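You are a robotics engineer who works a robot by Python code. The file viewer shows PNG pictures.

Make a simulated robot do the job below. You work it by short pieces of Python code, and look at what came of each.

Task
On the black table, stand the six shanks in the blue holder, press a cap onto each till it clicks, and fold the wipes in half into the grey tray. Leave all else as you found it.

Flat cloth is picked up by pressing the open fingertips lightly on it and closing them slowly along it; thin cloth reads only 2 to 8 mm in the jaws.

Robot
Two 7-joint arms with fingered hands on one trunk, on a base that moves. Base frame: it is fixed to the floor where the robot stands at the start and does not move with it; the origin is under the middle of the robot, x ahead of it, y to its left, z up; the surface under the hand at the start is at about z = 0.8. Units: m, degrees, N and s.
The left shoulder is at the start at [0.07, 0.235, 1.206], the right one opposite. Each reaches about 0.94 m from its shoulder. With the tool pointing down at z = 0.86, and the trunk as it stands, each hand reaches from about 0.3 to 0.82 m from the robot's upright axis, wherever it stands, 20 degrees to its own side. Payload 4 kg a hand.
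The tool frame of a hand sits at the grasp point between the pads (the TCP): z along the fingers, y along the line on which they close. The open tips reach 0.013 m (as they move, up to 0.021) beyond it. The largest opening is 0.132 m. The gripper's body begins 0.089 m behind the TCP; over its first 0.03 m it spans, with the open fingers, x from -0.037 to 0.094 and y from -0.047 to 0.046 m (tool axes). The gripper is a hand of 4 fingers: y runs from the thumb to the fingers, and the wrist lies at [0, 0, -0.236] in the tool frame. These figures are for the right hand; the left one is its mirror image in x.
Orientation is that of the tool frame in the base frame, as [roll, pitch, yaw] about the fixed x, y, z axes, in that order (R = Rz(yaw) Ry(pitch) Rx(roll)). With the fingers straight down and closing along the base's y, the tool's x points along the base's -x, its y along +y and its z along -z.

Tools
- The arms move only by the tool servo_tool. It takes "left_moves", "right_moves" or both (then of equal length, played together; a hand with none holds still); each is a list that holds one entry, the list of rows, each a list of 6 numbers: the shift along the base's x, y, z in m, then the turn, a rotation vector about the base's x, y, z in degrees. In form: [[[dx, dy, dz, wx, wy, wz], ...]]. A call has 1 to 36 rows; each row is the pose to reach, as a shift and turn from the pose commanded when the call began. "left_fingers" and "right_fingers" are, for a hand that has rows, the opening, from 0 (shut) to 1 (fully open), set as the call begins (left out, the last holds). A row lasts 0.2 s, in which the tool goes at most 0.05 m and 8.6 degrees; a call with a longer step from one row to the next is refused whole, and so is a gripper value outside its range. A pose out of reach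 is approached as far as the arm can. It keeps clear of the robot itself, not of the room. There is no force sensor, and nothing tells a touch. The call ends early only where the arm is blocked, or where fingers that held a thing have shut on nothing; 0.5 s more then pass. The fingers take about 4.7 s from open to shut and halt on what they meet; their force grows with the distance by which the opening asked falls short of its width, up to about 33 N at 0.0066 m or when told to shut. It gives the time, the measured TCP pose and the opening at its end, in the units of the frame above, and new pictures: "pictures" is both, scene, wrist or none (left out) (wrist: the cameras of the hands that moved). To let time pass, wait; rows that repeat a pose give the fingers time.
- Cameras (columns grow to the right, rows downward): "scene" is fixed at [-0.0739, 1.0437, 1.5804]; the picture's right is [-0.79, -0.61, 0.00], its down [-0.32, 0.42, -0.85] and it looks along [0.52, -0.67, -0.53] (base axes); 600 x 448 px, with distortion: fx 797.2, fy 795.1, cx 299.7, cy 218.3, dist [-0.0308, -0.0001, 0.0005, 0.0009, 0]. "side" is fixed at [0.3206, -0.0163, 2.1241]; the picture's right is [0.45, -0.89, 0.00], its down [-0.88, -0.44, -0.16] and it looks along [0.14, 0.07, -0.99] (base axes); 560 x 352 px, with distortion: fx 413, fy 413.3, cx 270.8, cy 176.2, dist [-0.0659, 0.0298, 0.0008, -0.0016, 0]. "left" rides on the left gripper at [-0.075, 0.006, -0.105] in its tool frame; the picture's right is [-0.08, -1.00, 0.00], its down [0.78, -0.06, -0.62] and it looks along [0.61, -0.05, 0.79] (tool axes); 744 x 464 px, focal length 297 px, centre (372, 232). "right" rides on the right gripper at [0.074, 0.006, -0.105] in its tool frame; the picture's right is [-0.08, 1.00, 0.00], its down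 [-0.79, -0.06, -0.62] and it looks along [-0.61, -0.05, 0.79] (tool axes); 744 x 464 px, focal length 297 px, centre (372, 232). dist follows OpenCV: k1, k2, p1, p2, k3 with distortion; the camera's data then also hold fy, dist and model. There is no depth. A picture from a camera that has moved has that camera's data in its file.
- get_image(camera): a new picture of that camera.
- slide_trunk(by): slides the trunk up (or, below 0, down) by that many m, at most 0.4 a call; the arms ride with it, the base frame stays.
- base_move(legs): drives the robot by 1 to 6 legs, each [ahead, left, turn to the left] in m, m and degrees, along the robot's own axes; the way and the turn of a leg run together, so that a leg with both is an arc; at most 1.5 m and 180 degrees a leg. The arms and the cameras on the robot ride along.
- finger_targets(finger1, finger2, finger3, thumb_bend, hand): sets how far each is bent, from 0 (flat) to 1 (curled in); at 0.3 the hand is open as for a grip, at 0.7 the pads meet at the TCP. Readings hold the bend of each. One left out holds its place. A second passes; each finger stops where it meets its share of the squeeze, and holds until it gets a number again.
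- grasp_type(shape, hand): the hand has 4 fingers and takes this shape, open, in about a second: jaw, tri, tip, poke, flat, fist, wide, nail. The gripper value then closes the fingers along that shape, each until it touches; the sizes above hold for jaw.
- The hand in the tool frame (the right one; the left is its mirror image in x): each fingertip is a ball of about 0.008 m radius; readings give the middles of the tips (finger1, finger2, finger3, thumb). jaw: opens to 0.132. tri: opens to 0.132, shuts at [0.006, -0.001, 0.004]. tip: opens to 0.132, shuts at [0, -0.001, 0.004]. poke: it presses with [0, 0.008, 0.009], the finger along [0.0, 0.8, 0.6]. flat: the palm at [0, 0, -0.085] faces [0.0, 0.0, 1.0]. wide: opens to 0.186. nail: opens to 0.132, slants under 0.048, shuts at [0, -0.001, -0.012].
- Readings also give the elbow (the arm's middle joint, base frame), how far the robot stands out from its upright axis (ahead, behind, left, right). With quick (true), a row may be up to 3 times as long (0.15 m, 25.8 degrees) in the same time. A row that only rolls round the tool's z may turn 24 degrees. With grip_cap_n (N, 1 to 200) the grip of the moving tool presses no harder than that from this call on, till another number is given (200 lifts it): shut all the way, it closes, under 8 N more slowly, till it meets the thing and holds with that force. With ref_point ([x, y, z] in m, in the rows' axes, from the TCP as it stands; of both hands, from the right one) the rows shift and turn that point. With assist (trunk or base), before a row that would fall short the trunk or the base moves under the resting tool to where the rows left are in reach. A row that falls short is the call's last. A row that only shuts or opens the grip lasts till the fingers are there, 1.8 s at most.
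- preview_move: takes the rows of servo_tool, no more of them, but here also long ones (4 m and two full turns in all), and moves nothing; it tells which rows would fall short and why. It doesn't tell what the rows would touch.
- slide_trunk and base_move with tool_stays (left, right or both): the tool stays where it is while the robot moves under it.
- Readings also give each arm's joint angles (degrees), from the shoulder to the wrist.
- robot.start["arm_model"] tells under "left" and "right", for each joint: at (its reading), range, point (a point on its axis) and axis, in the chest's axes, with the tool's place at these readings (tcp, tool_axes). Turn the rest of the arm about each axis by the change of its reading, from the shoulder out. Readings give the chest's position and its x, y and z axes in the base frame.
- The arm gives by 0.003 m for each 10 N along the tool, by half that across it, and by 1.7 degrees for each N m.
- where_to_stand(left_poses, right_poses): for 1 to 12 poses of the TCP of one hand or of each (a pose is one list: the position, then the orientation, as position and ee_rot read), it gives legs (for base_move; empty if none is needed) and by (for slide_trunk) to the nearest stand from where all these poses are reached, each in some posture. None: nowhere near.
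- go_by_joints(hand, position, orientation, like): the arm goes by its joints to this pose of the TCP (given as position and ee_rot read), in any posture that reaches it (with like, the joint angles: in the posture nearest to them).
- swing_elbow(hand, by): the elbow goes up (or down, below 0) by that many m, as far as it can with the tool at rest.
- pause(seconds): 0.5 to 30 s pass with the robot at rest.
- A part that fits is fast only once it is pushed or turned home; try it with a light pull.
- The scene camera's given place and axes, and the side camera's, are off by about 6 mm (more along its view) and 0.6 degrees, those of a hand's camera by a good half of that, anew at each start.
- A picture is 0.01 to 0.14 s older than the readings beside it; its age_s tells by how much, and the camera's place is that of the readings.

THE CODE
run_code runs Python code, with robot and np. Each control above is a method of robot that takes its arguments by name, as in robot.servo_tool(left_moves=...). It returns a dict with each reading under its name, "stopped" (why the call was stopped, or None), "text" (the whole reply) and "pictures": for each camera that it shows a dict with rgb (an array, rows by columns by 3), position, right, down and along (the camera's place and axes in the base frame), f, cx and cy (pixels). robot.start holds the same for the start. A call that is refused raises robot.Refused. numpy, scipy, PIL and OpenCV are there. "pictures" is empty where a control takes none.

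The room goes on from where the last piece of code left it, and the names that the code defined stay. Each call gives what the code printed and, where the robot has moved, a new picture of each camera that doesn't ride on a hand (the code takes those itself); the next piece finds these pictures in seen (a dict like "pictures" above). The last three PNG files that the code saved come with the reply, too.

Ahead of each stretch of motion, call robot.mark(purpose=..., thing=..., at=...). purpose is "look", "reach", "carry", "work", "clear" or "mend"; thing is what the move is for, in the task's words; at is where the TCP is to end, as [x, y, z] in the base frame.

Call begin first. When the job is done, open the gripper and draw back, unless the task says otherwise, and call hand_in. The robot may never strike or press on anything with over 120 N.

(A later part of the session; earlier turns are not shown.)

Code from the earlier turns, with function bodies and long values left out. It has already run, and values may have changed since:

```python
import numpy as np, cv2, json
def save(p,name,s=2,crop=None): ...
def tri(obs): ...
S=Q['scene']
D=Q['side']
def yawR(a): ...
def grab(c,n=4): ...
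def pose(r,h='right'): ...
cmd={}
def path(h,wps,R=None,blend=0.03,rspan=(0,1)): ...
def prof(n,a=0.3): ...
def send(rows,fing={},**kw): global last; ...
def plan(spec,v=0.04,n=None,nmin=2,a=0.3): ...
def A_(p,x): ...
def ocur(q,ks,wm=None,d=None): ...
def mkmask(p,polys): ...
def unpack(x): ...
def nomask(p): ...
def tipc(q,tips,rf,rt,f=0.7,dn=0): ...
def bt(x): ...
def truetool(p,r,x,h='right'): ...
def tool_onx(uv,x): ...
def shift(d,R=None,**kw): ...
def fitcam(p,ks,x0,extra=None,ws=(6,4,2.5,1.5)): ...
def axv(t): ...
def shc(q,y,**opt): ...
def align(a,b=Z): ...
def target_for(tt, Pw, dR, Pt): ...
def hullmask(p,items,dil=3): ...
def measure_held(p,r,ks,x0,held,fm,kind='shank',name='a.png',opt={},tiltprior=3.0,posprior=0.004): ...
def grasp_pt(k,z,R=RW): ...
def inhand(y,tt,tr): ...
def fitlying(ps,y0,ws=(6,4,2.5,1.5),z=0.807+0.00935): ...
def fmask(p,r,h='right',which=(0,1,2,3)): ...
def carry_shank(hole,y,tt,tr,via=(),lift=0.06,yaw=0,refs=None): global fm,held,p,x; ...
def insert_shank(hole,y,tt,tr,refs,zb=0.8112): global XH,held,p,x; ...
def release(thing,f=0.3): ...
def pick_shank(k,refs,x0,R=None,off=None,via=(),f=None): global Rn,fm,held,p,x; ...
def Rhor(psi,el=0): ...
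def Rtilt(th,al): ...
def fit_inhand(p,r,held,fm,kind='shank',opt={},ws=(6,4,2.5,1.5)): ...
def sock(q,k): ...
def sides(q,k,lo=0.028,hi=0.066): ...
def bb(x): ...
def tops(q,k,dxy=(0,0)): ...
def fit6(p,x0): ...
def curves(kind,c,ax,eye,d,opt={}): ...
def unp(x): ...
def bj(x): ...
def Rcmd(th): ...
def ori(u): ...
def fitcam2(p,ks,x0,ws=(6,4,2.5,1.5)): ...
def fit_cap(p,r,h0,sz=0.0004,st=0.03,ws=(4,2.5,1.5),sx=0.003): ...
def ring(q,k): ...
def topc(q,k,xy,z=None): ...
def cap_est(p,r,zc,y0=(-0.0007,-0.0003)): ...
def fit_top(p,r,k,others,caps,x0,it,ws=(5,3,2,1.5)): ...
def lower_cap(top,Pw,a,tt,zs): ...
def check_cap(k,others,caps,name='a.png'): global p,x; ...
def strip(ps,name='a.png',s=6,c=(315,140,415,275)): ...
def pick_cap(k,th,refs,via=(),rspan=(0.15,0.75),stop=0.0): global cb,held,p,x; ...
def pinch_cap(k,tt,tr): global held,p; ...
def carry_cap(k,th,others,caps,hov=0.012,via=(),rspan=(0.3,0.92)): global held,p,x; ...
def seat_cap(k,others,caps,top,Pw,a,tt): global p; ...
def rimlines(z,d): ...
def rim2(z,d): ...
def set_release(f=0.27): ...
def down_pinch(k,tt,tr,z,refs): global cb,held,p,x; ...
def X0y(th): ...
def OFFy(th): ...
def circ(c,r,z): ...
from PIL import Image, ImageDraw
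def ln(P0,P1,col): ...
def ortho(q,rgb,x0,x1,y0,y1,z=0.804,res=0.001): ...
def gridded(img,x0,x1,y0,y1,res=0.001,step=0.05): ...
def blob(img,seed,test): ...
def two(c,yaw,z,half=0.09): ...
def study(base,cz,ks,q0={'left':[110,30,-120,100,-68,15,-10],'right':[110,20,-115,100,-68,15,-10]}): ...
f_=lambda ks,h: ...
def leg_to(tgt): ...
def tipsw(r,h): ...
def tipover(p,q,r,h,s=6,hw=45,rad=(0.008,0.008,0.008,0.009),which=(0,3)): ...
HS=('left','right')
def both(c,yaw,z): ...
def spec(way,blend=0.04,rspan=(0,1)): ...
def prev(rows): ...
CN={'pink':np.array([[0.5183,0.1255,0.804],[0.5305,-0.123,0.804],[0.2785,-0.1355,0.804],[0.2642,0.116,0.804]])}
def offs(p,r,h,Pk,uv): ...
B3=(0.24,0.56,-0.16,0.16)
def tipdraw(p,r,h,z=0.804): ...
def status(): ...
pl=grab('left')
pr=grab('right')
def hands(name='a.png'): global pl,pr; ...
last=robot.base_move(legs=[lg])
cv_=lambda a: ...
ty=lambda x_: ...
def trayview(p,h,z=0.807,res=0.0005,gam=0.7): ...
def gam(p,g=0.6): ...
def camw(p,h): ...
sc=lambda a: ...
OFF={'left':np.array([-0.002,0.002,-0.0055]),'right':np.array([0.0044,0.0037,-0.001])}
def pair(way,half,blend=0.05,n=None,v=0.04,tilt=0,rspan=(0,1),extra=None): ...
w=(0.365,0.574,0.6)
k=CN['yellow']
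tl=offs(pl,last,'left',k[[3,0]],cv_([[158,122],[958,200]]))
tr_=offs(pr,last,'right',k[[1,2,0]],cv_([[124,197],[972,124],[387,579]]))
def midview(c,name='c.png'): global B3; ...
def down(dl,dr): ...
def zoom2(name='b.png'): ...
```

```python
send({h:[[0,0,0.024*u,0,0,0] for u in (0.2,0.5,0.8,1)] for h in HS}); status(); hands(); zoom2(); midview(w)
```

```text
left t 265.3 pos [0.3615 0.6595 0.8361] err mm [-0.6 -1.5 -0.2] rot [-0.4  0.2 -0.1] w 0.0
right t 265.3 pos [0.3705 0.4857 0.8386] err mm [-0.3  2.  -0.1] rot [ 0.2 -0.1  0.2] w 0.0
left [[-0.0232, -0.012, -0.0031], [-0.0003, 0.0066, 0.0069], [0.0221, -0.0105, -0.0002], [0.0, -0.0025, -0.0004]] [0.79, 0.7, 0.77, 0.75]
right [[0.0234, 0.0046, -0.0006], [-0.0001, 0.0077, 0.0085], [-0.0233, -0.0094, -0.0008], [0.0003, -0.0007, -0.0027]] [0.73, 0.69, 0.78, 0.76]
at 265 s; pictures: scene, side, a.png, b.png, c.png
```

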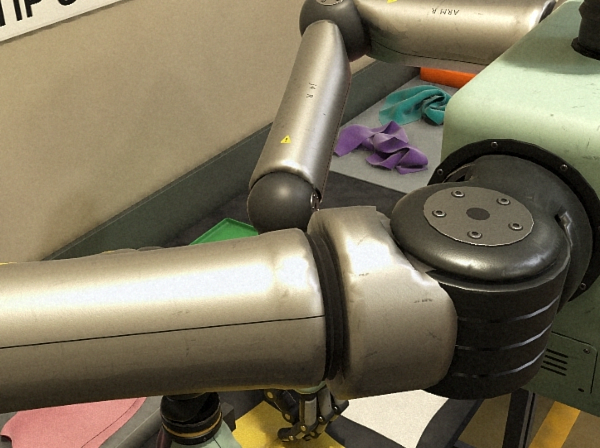

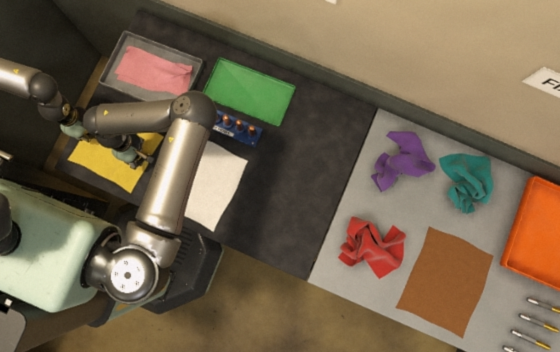

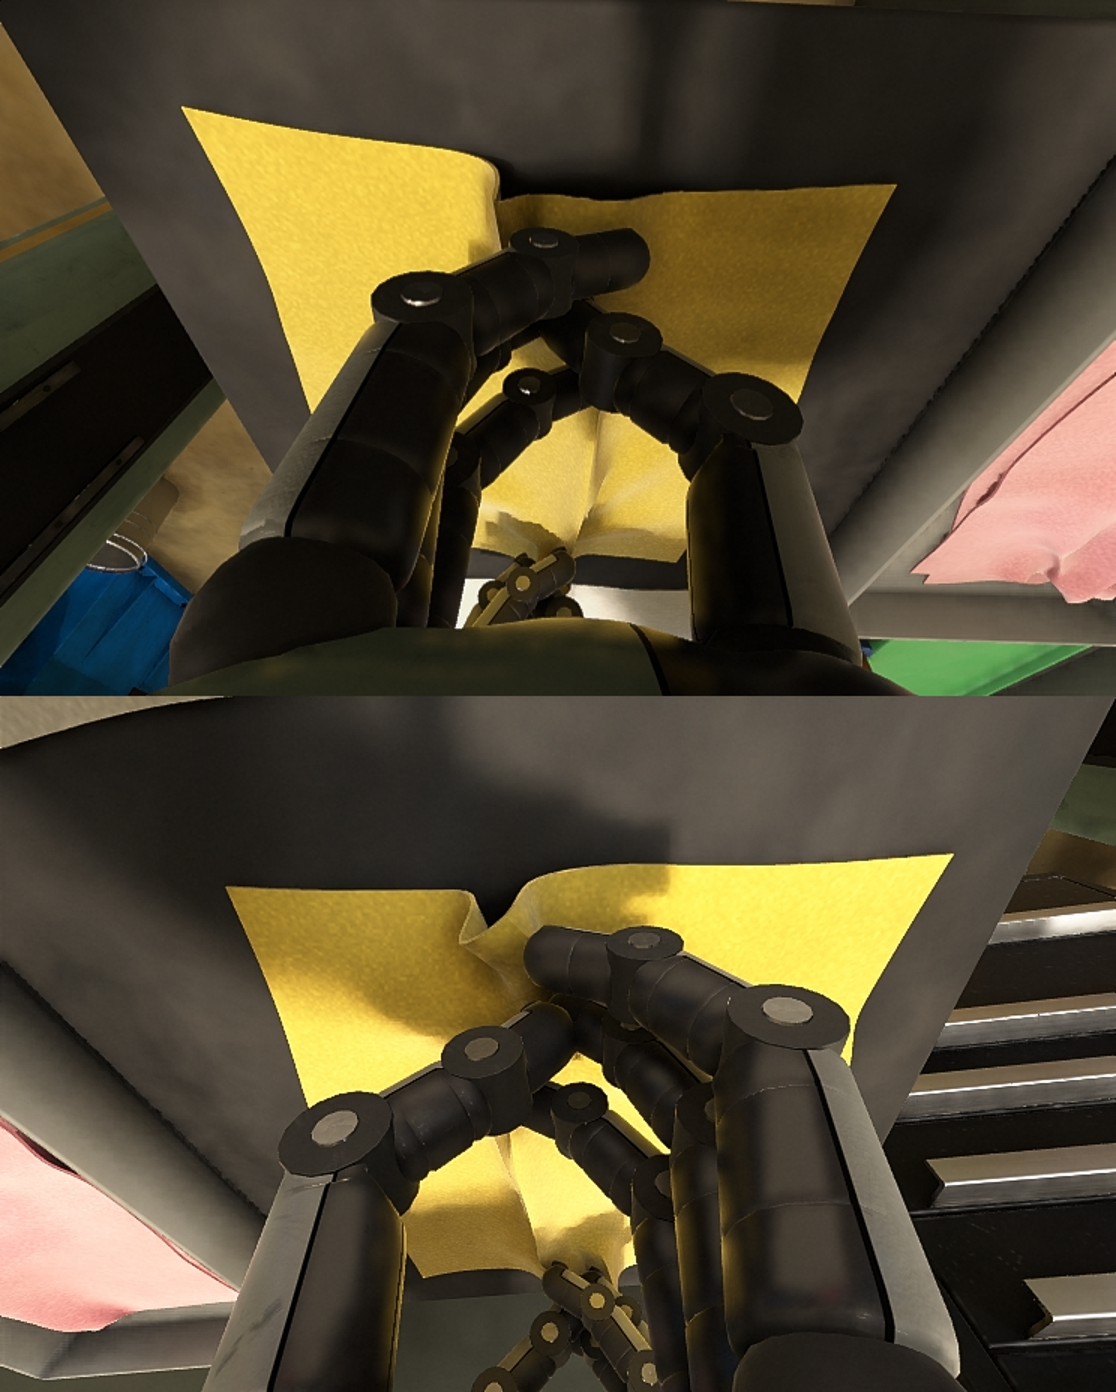

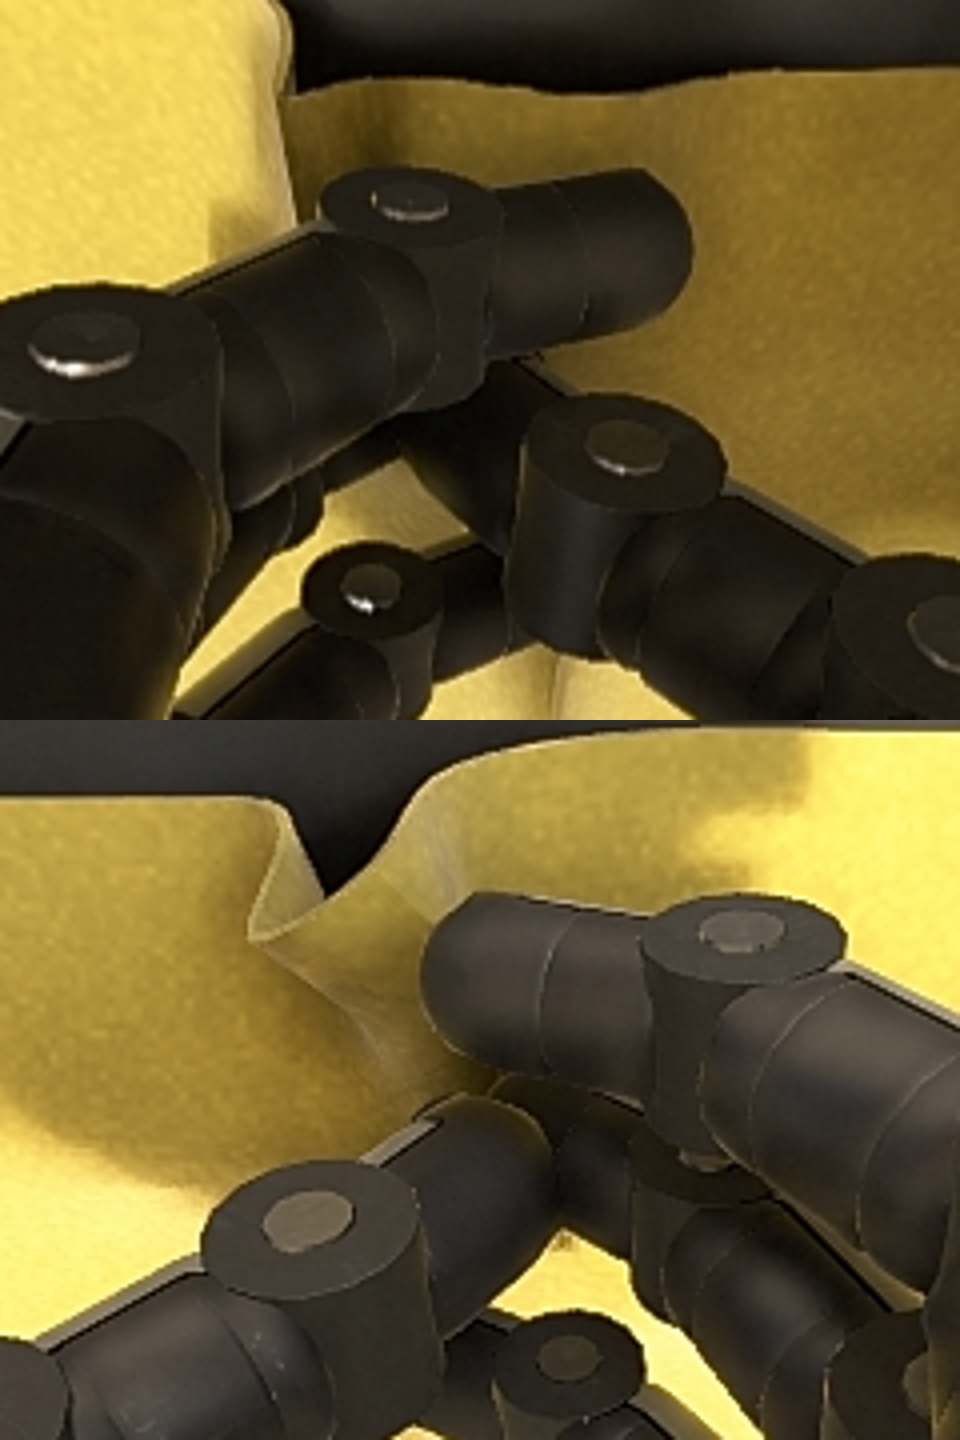

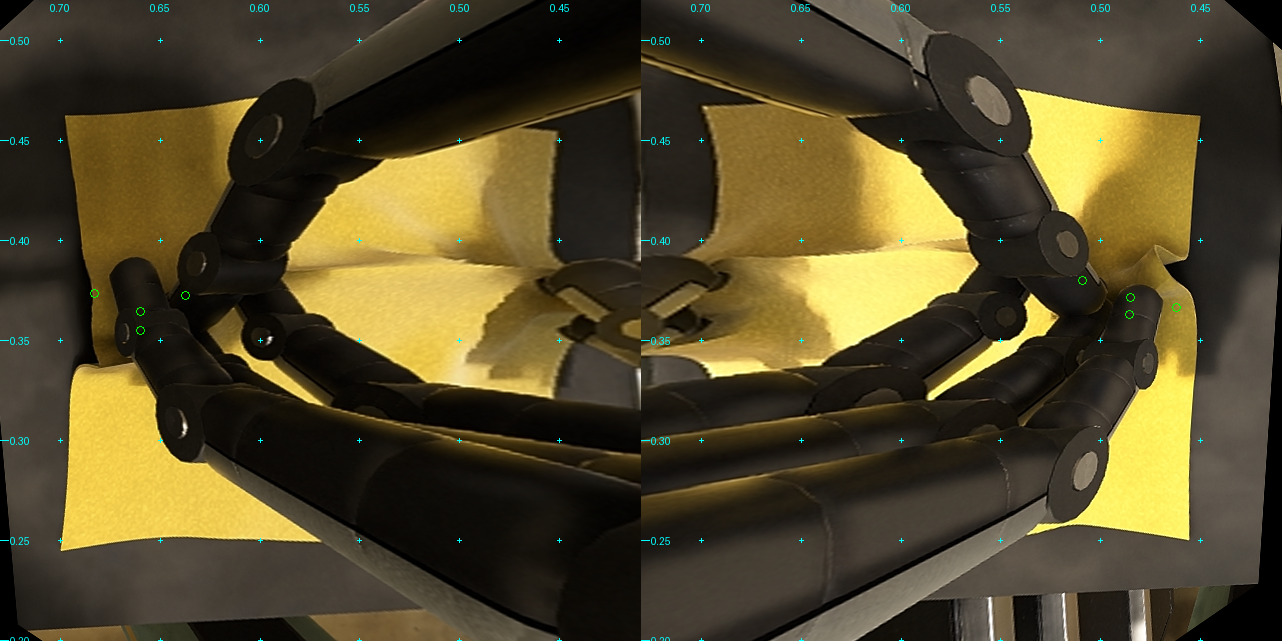

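```python
send({h:[[0,-s*0.002*u,0.036*u,0,0,0] for u in (0.2,0.5,0.8,1)] for h,s in (('left',1),('right',-1))}); status(); hands(); midview(w)
pd=grab('side'); B6=(0.2,0.55,0.4,0.75); gridded(ortho(D,pd['rgb'],*B6,res=0.0005),*B6,res=0.0005).save('b.png')
```

```text
left t 266.5 pos [0.3616 0.6584 0.8715] err mm [-0.5 -0.6 -0.8] rot [-0.3  0.2 -0. ] w 0.0
right t 266.5 pos [0.3703 0.487  0.874 ] err mm [-0.5  1.3 -0.7] rot [ 0.1 -0.1  0.1] w 0.0
left [[-0.0232, -0.012, -0.0031], [-0.0003, 0.0066, 0.0069], [0.0221, -0.0105, -0.0002], [0.0, -0.0025, -0.0004]] [0.79, 0.7, 0.78, 0.75]
right [[0.0234, 0.0046, -0.0006], [-0.0001, 0.0077, 0.0085], [-0.023, -0.0113, -0.0002], [0.0003, -0.0007, -0.0027]] [0.73, 0.69, 0.78, 0.76]
at 267 s; pictures: scene, side, a.png, c.png, b.png
```

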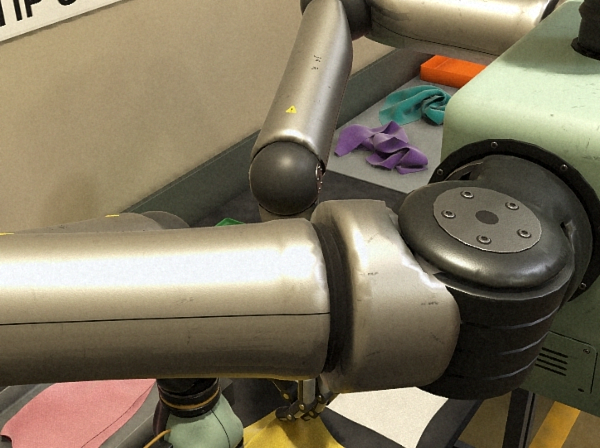

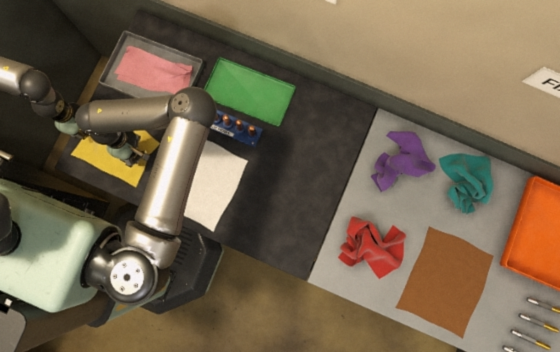

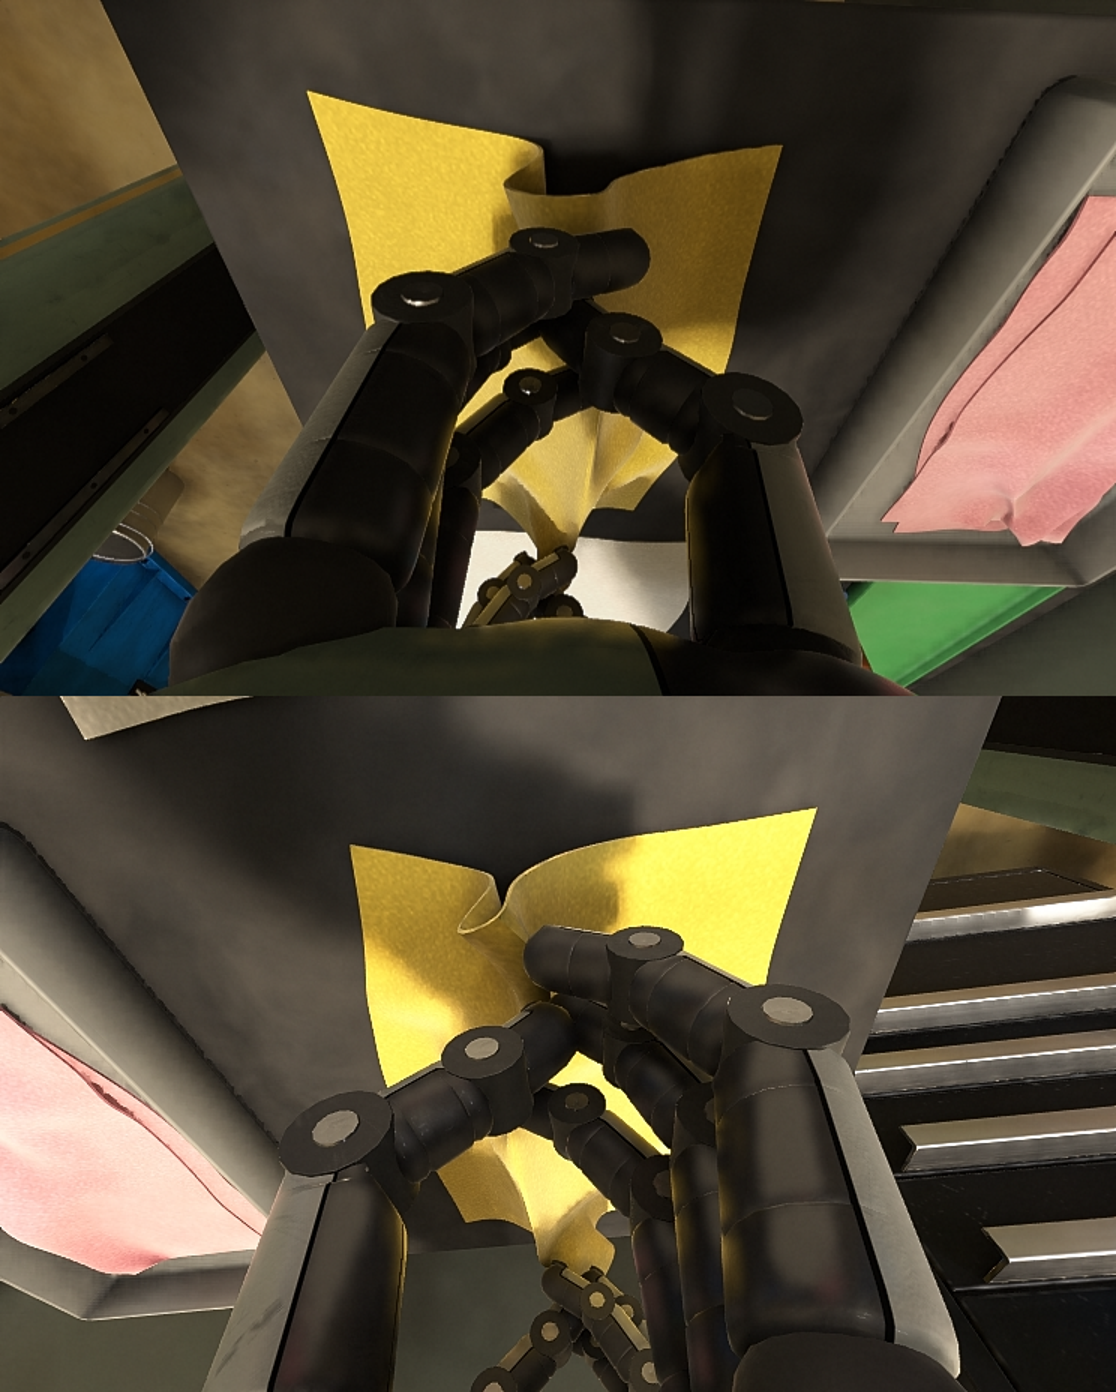

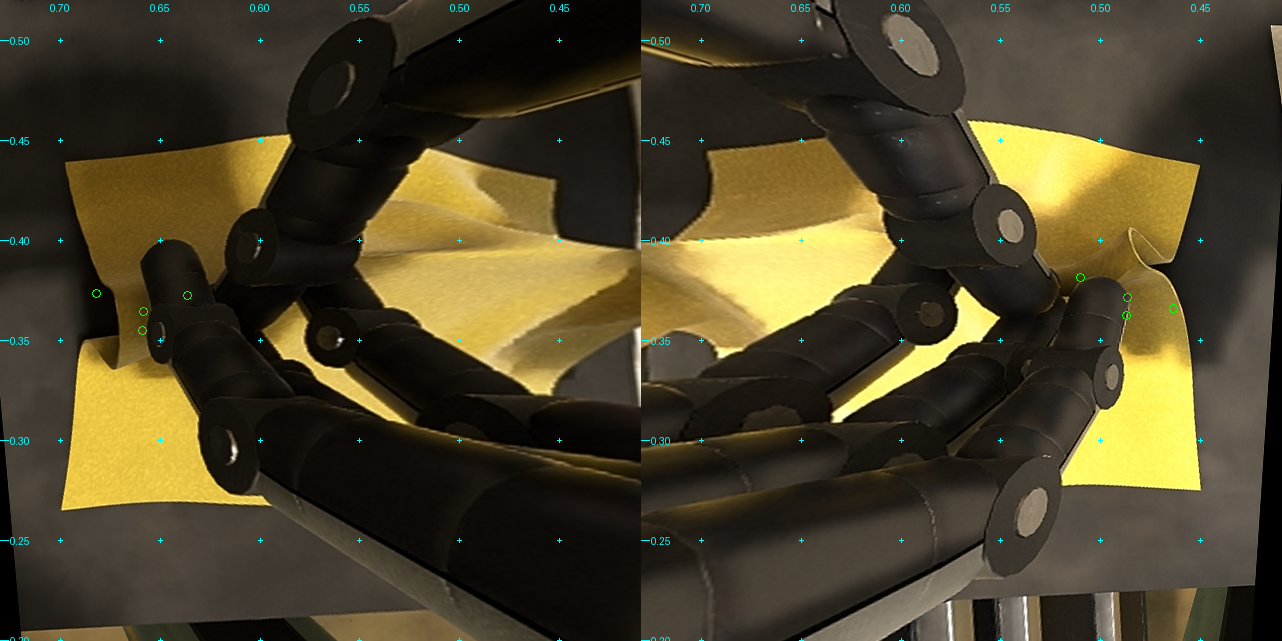

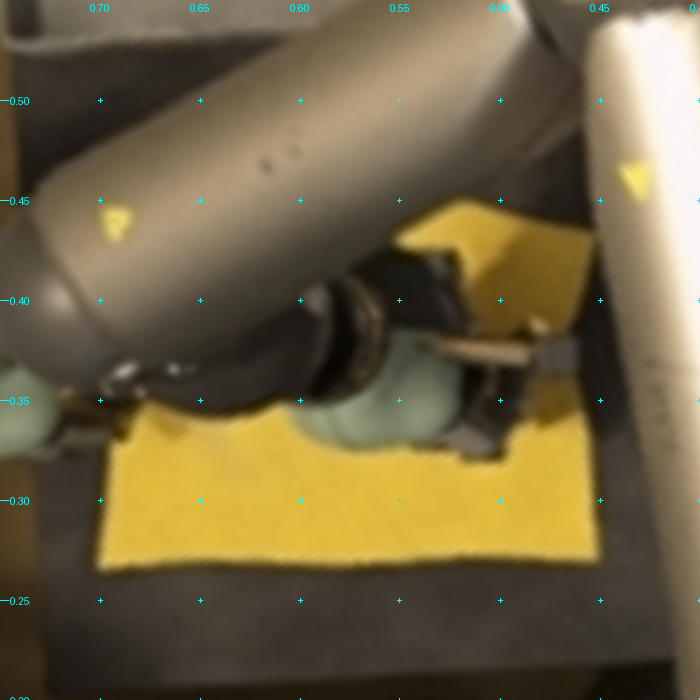

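```python
OFF={'left':np.array([-0.0012,0.001,-0.005]),'right':np.array([0.0044,0.003,-0.0005])}
HP=np.linalg.norm((cmd['left'][0]-OFF['left']-cmd['right'][0]+OFF['right']))/2; print(HP)
ty=lambda x_:0.586+(x_-0.633)*np.tan(np.radians(4.5))
rows=pair([(0.375,0.572,0.962,1.5),(0.50,ty(0.50),0.948,4.5),(0.585,ty(0.585),0.905,4.5)],HP-0.0005,blend=[0.05,0.04],v=0.032)
print(len(rows['left'])); prev(rows)
robot.mark(purpose='carry',thing='yellow wipe',at=[0.69,0.507,0.836])
send(rows); status(); hands()
```

```text
0.08766581940585505
12
every row is in reach
left fingertips at the last pose, as now bent (base frame): [[0.587, 0.694, 0.903], [0.57, 0.67, 0.893], [0.589, 0.648, 0.9], [0.579, 0.67, 0.9]]
right fingertips at the last pose, as now bent (base frame): [[0.593, 0.475, 0.905], [0.588, 0.498, 0.896], [0.605, 0.522, 0.904], [0.596, 0.498, 0.906]]
left t 269.8 pos [0.5446 0.668  0.9165] err mm [-32.4  -2.1  16.5] rot [-0.   0.1 -0.4] w 0.0386
right t 269.8 pos [0.5622 0.4957 0.921 ] err mm [-34.   -2.6  16.5] rot [ 0.1  0.1 -0.5] w 0.0022
STOPPED stopped in row 10 (right hand): the held thing left the tool; the commanded pose is now the measured one
left [[-0.0224, 0.0039, 0.0047], [-0.0005, 0.0049, 0.0061], [0.0233, 0.0045, 0.0047], [-0.0002, -0.0554, 0.0053]] [0.72, 0.71, 0.72, 0.48]
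right [[0.0228, 0.0131, 0.0031], [0.0003, 0.009, 0.0065], [-0.0232, -0.0041, 0.0017], [-0.0005, -0.0016, -0.0016]] [0.68, 0.68, 0.75, 0.74]
at 270 s; pictures: scene, side, a.png
```

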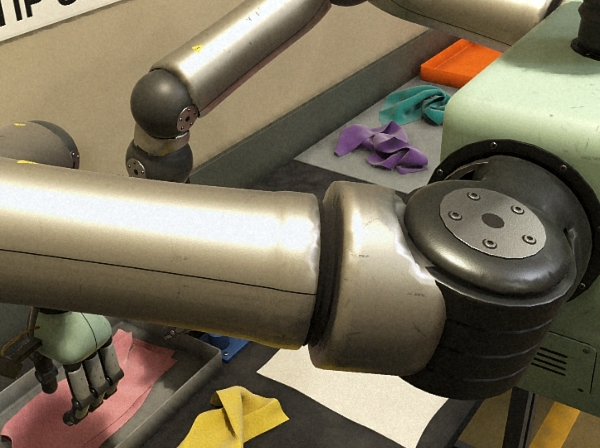

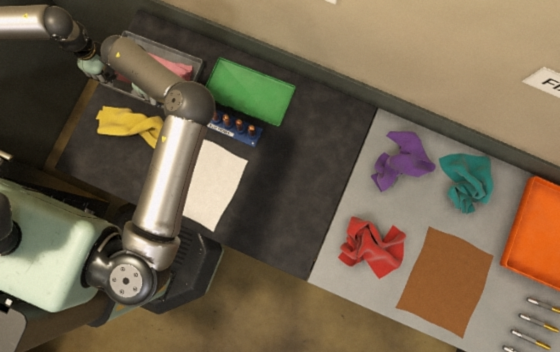

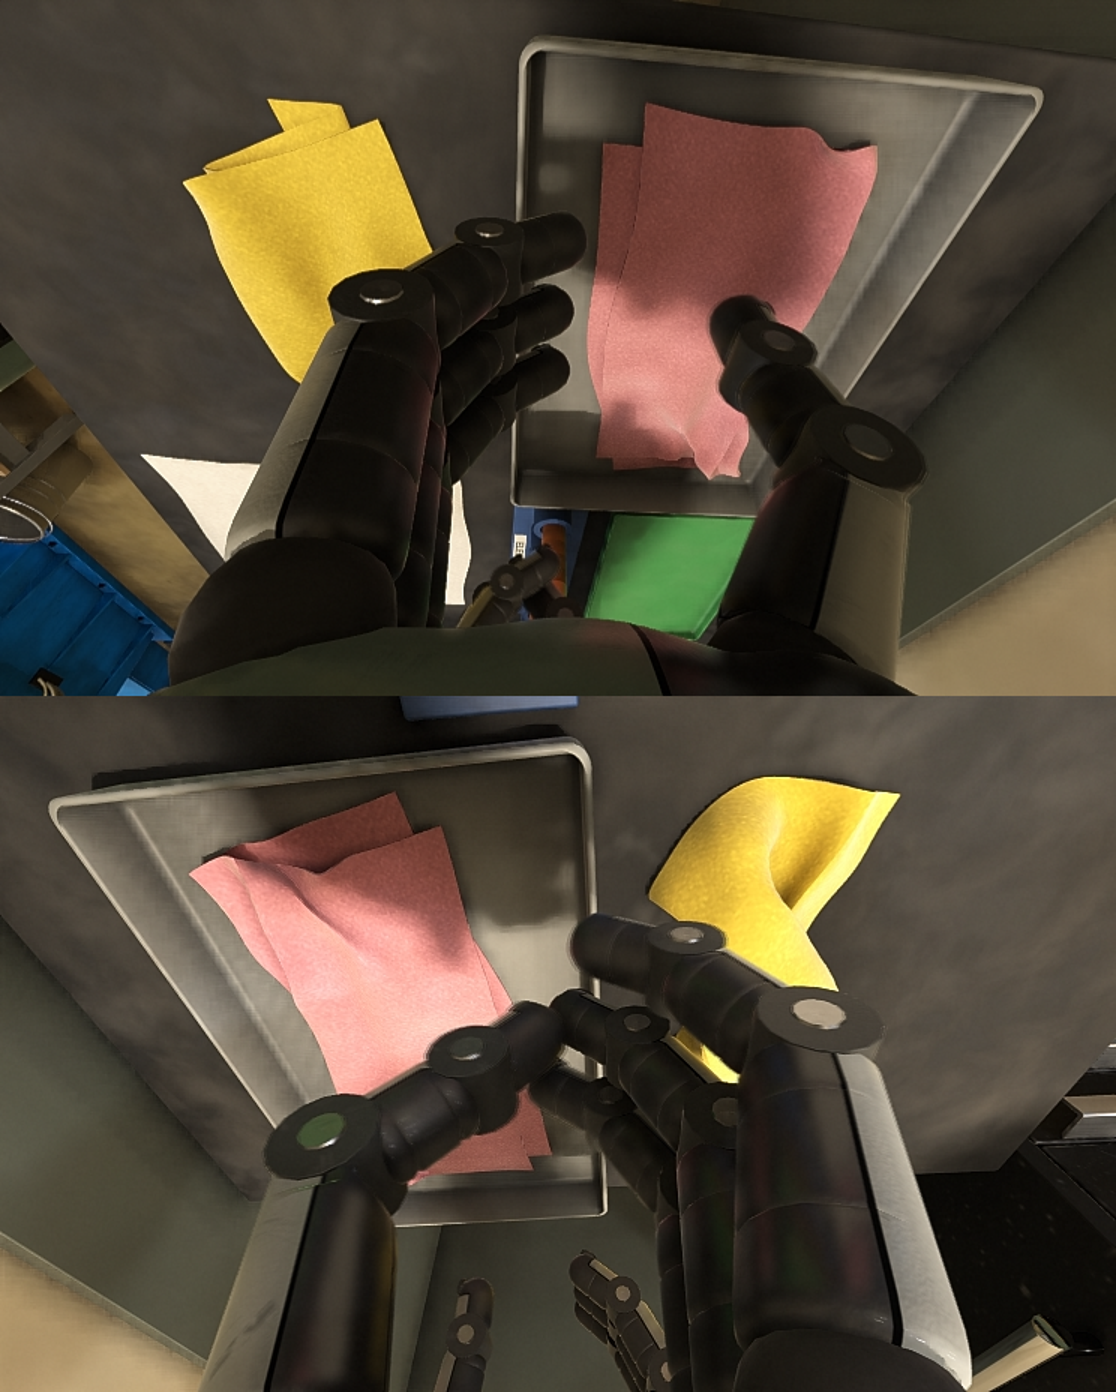

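```python
hands(); ps=grab('scene'); pd=grab('side')
save(ps,'b.png',7,(160,370,300,448))
B5=(0.28,0.56,0.42,0.76)
Image.fromarray(np.vstack([np.hstack([trayview(pl,'left',z=0.806,gam=1),trayview(pr,'right',z=0.806,gam=1)]),np.hstack([np.array(gridded(ortho(D,pd['rgb'],*B5,z=0.806,res=0.0005),*B5,res=0.0005)),np.array(gridded(ortho(S,ps['rgb'],*B5,z=0.806,res=0.0005),*B5,res=0.0005))])])).save('c.png')
Image.fromarray(np.hstack([np.array(Image.fromarray(pl['rgb']).crop((110,55,310,275)).resize((800,880),Image.BICUBIC)),np.array(Image.fromarray(pr['rgb']).crop((415,45,615,265)).resize((800,880),Image.BICUBIC))])).save('a.png')
print(last['text'])
```

```text
clock: 269.8
left_position: [0.5446, 0.668, 0.9165]
left_ee_rot: [179.9, 0.0, -85.9]
left_gripper_width: 0.0386
left_shape: jaw
left_bend: [0.72, 0.71, 0.72, 0.48]
left_fingertips: [[-0.0224, 0.0039, 0.0047], [-0.0005, 0.0049, 0.0061], [0.0233, 0.0045, 0.0047], [-0.0002, -0.0554, 0.0053]]
left_joint angles: [103.4, 35.7, -117.7, 102.6, -68.4, 6.3, -25.5]
left_elbow: [0.368, 0.868, 1.3321]
right_position: [0.5622, 0.4957, 0.921]
right_ee_rot: [179.9, 0.1, -86.0]
right_gripper_width: 0.0022
right_shape: jaw
right_bend: [0.68, 0.68, 0.75, 0.74]
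right_fingertips: [[0.0228, 0.0131, 0.0031], [0.0003, 0.009, 0.0065], [-0.0232, -0.0041, 0.0017], [-0.0005, -0.0016, -0.0016]]
right_joint angles: [103.4, 1.6, -117.0, 85.4, -64.3, 15.3, -4.6]
right_elbow: [0.472, 0.2421, 1.343]
left joints allow a turn about the tool's z of: [150.0, -200.0]
right joints allow a turn about the tool's z of: [180.0, -180.0]
trunk travel left (down, up): [-0.756, 0.184]
robot x, y, heading: [0.0442, 0.4178, 5.4]
stands out: [0.6, 0.29, 0.5, 0.3]
chest position: [0.047, 0.4228, 1.2763]
chest axes: [[0.9959, 0.0901, -0.0034], [-0.0901, 0.9959, -0.001], [0.0033, 0.0013, 1.0]]
stopped in row 10 (right hand): the held thing left the tool; the commanded pose is now the measured one
at 272 s; pictures: b.png, c.png, a.png
```

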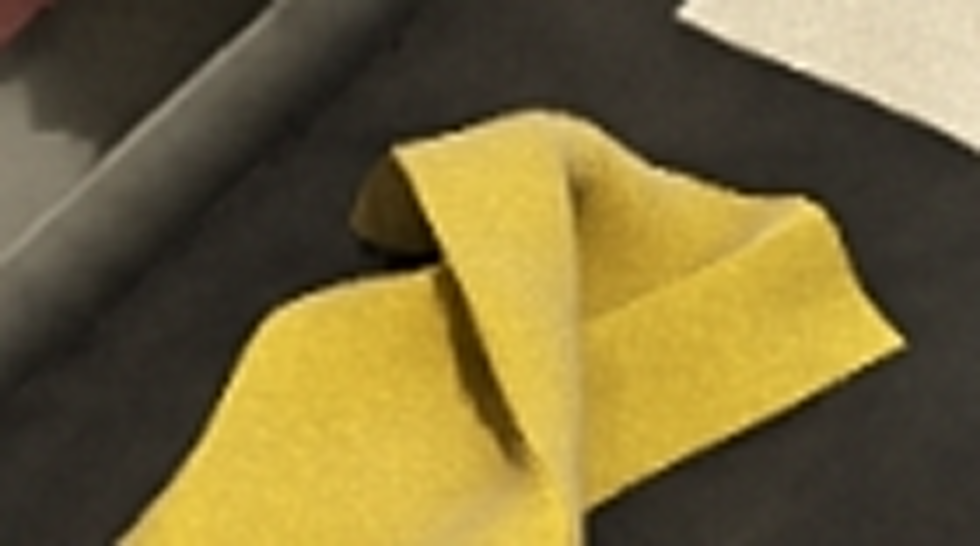

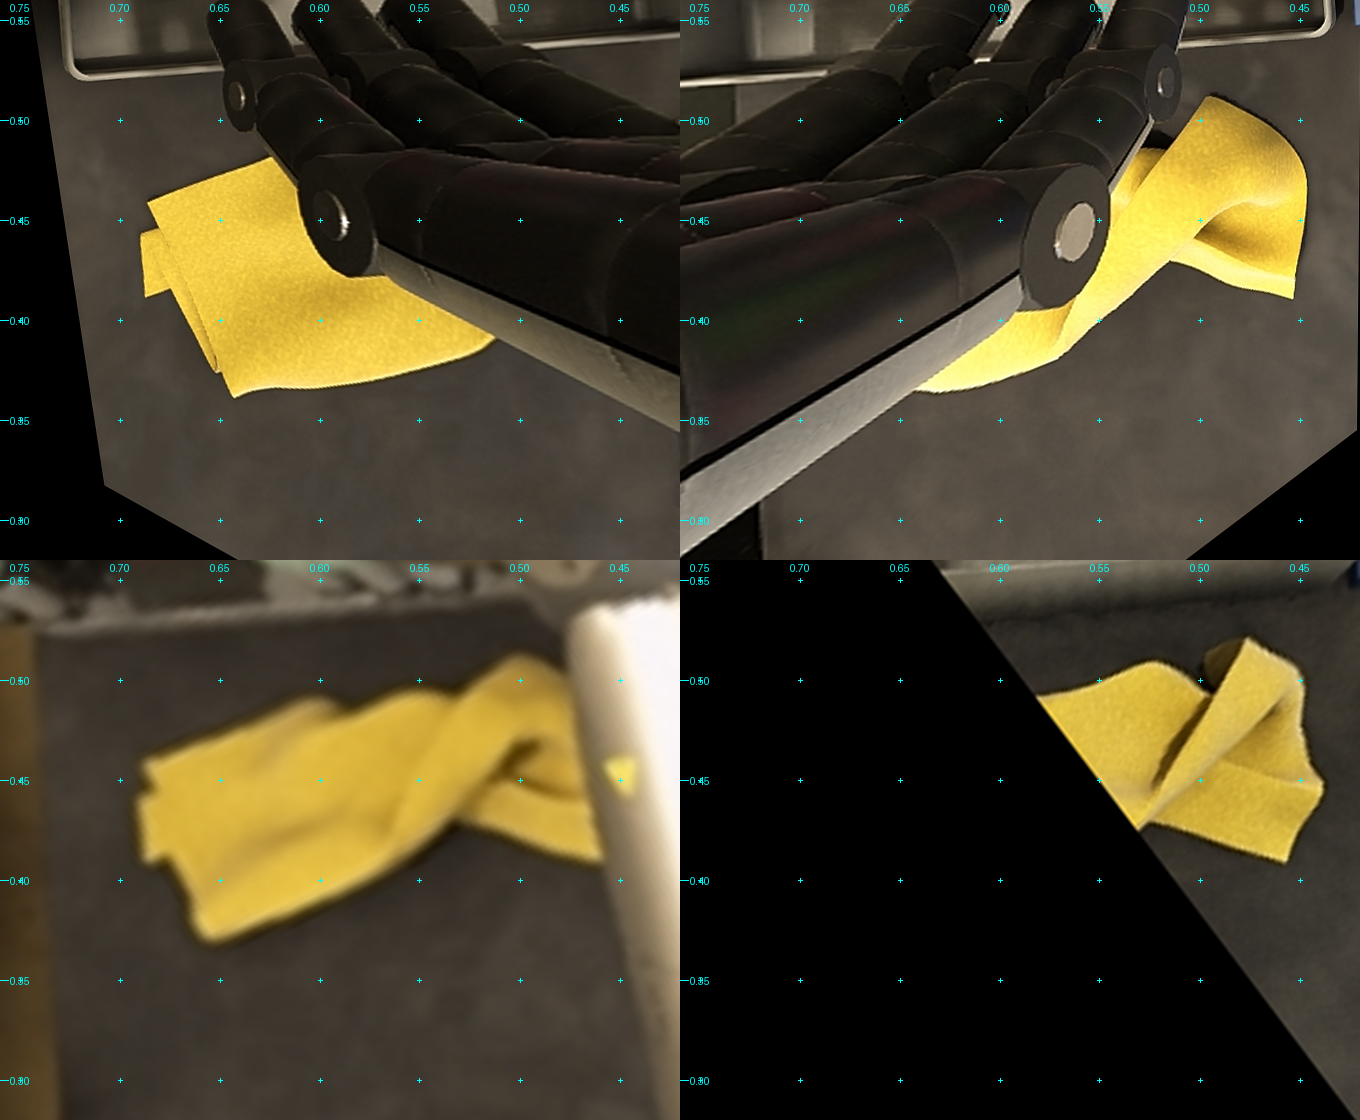

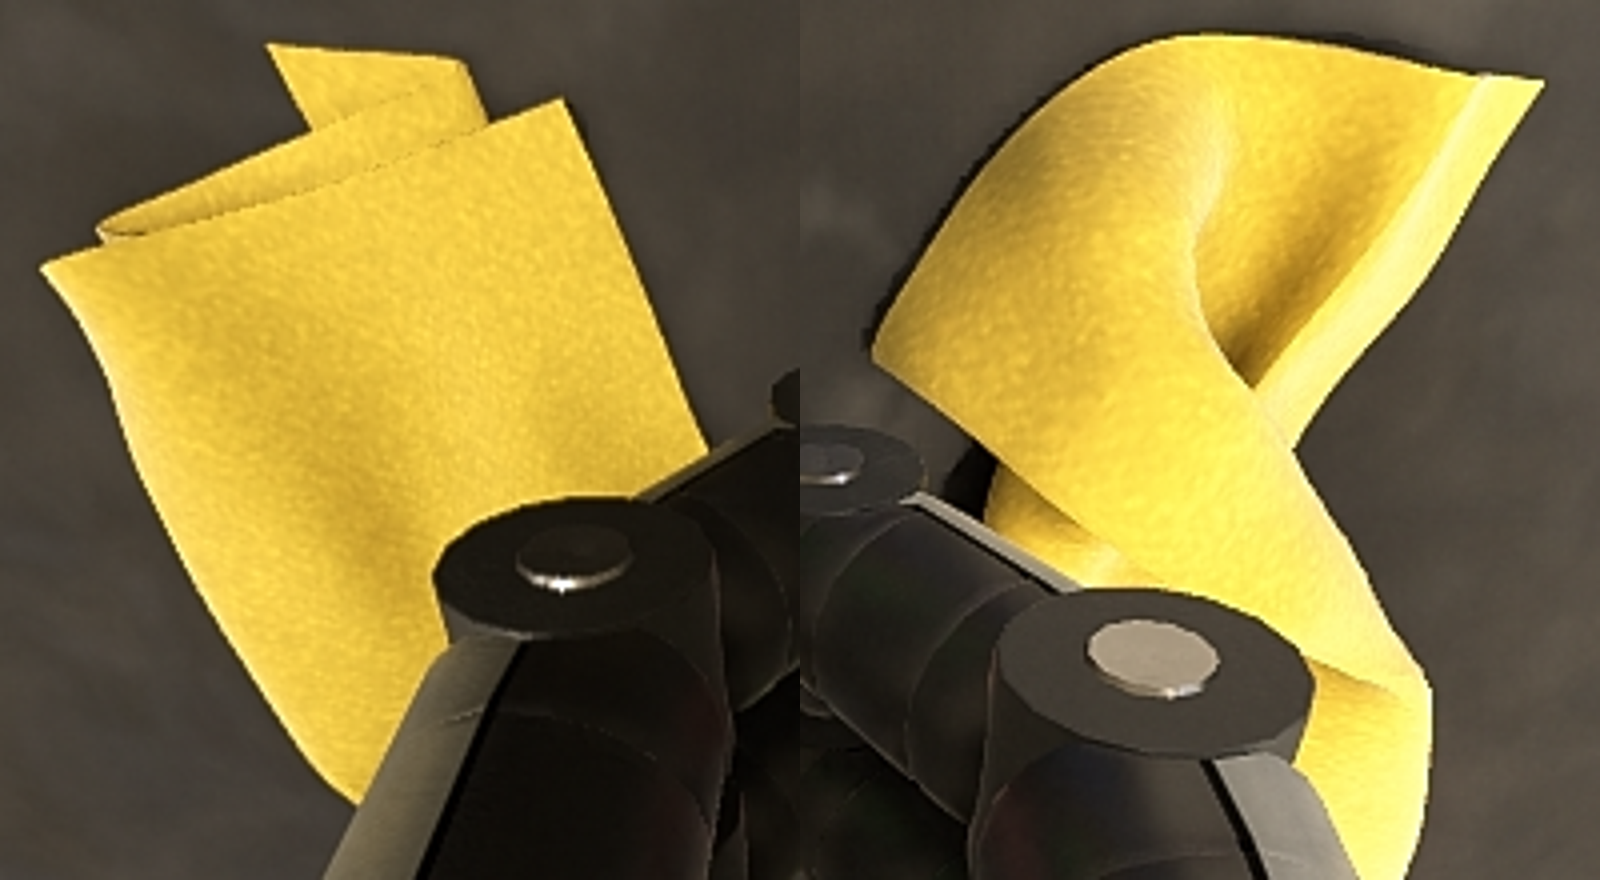

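```python
sp={'left':dict(wps=[np.array([0.375,0.625,0.89])+OFF['left']],R=yawR(106)),'right':dict(wps=[np.array([0.48,0.512,0.895])+OFF['right']],R=yawR(145))}
rows=plan(sp,v=0.035); print(len(rows['left'])); prev(rows)
robot.mark(purpose='mend',thing='yellow wipe',at=[0.49,0.51,0.83])
send(rows,{'left':0.33,'right':0.33}); status(); hands()
ps=grab('scene'); pd=grab('side')
Image.fromarray(np.hstack([trayview(pl,'left',z=0.815,gam=1),trayview(pr,'right',z=0.815,gam=1)])).save('c.png')
```

```text
9
every row is in reach
left fingertips at the last pose, as now bent (base frame): [[0.364, 0.647, 0.88], [0.37, 0.625, 0.879], [0.377, 0.603, 0.88], [0.393, 0.631, 0.881]]
right fingertips at the last pose, as now bent (base frame): [[0.501, 0.497, 0.889], [0.481, 0.509, 0.888], [0.465, 0.526, 0.889], [0.489, 0.521, 0.892]]
left t 274.5 pos [0.3737 0.6259 0.8848] err mm [-0.1 -0.1 -0.2] rot [ 0.  -0.1 -0.1] w 0.0426
right t 274.5 pos [0.4854 0.5148 0.8942] err mm [ 1.  -0.2 -0.3] rot [-0.2  0.1 -0.2] w 0.0428
left [[-0.0224, 0.0306, 0.005], [-0.0002, 0.0306, 0.0047], [0.0225, 0.0295, 0.006], [0.0, -0.0313, 0.0035]] [0.57, 0.57, 0.57, 0.57]
right [[0.023, 0.03, 0.0045], [0.0005, 0.0299, 0.006], [-0.023, 0.0295, 0.0051], [-0.0002, -0.0306, 0.0041]] [0.57, 0.57, 0.57, 0.57]
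at 274 s; pictures: scene, side, a.png, c.png
```

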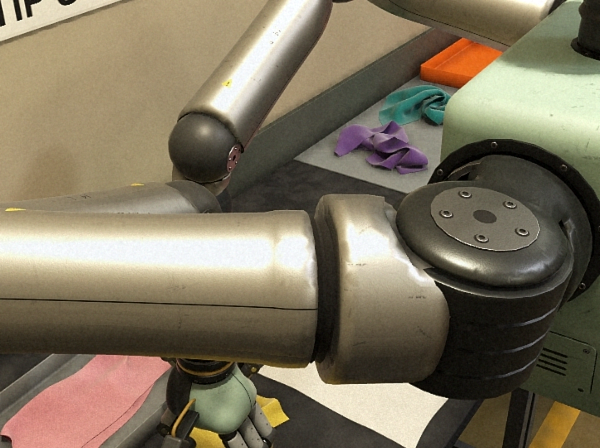

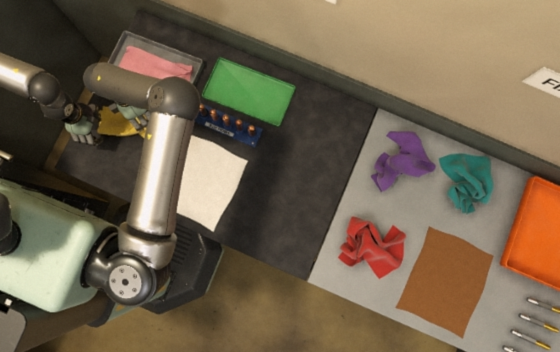

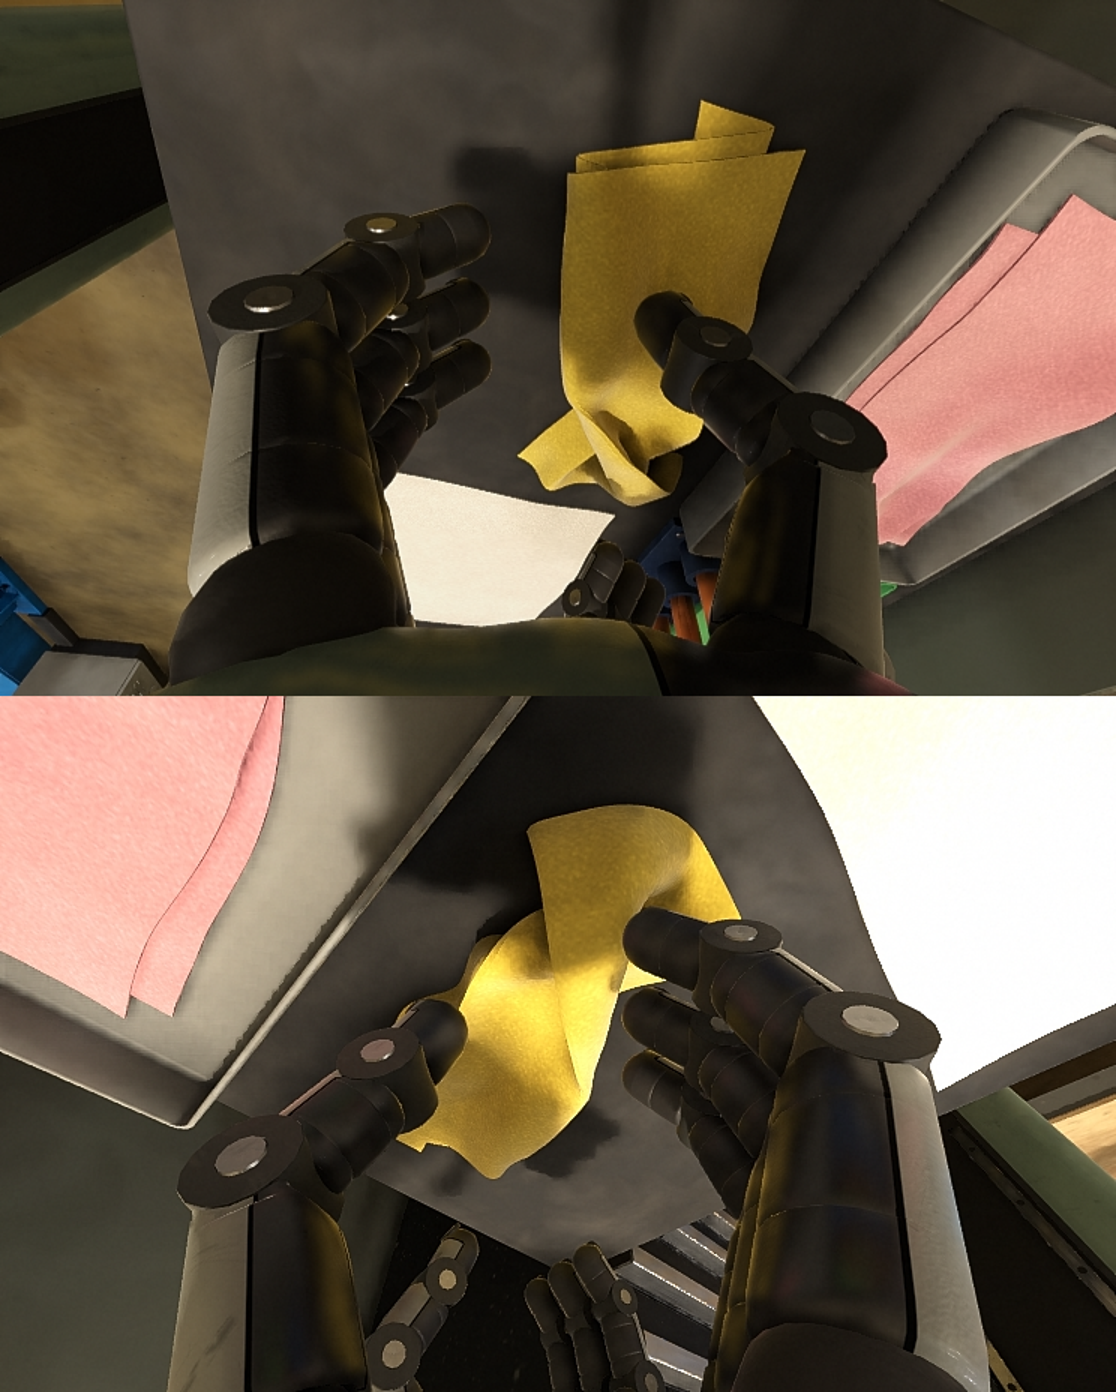

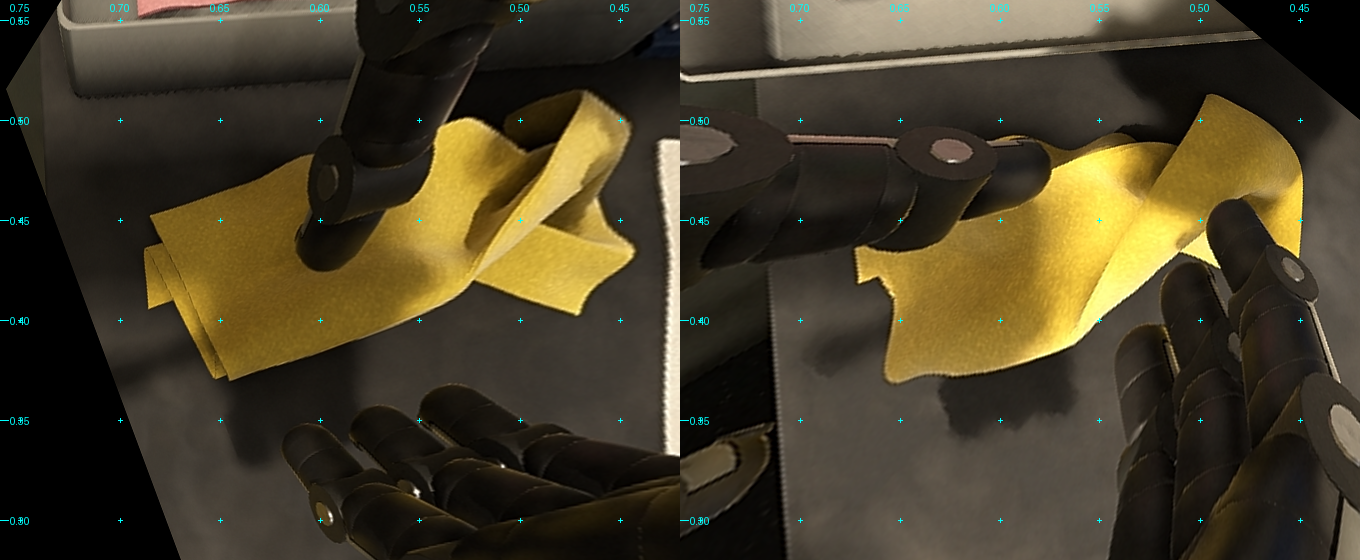

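```python
pl2,pr2=pl,pr
save(gam(pl,0.6),'a.png',7,(330,230,490,350)); save(gam(pl,0.7),'b.png',7,(365,55,550,160)); save(gam(pr,0.8),'c.png',4,(250,55,520,335))
qL,qR=camw(pl,'left'),camw(pr,'right')
for nm,l,r in (('tip',(668,492),(527,135)),('creaseL',(567,173),(492,480)),('A',(701,100),(421,456))):
    print(nm,tri([(qL,cv_(l)),(qR,cv_(r))]))
```

```text
tip (array([0.5078, 0.4895, 0.8277]), [0.008, 0.008])
creaseL (array([0.3723, 0.6487, 0.8184]), [0.0038, 0.0038])
A (array([0.4099, 0.6854, 0.8026]), [0.0001, 0.0001])
at 274 s; pictures: a.png, b.png, c.png
```

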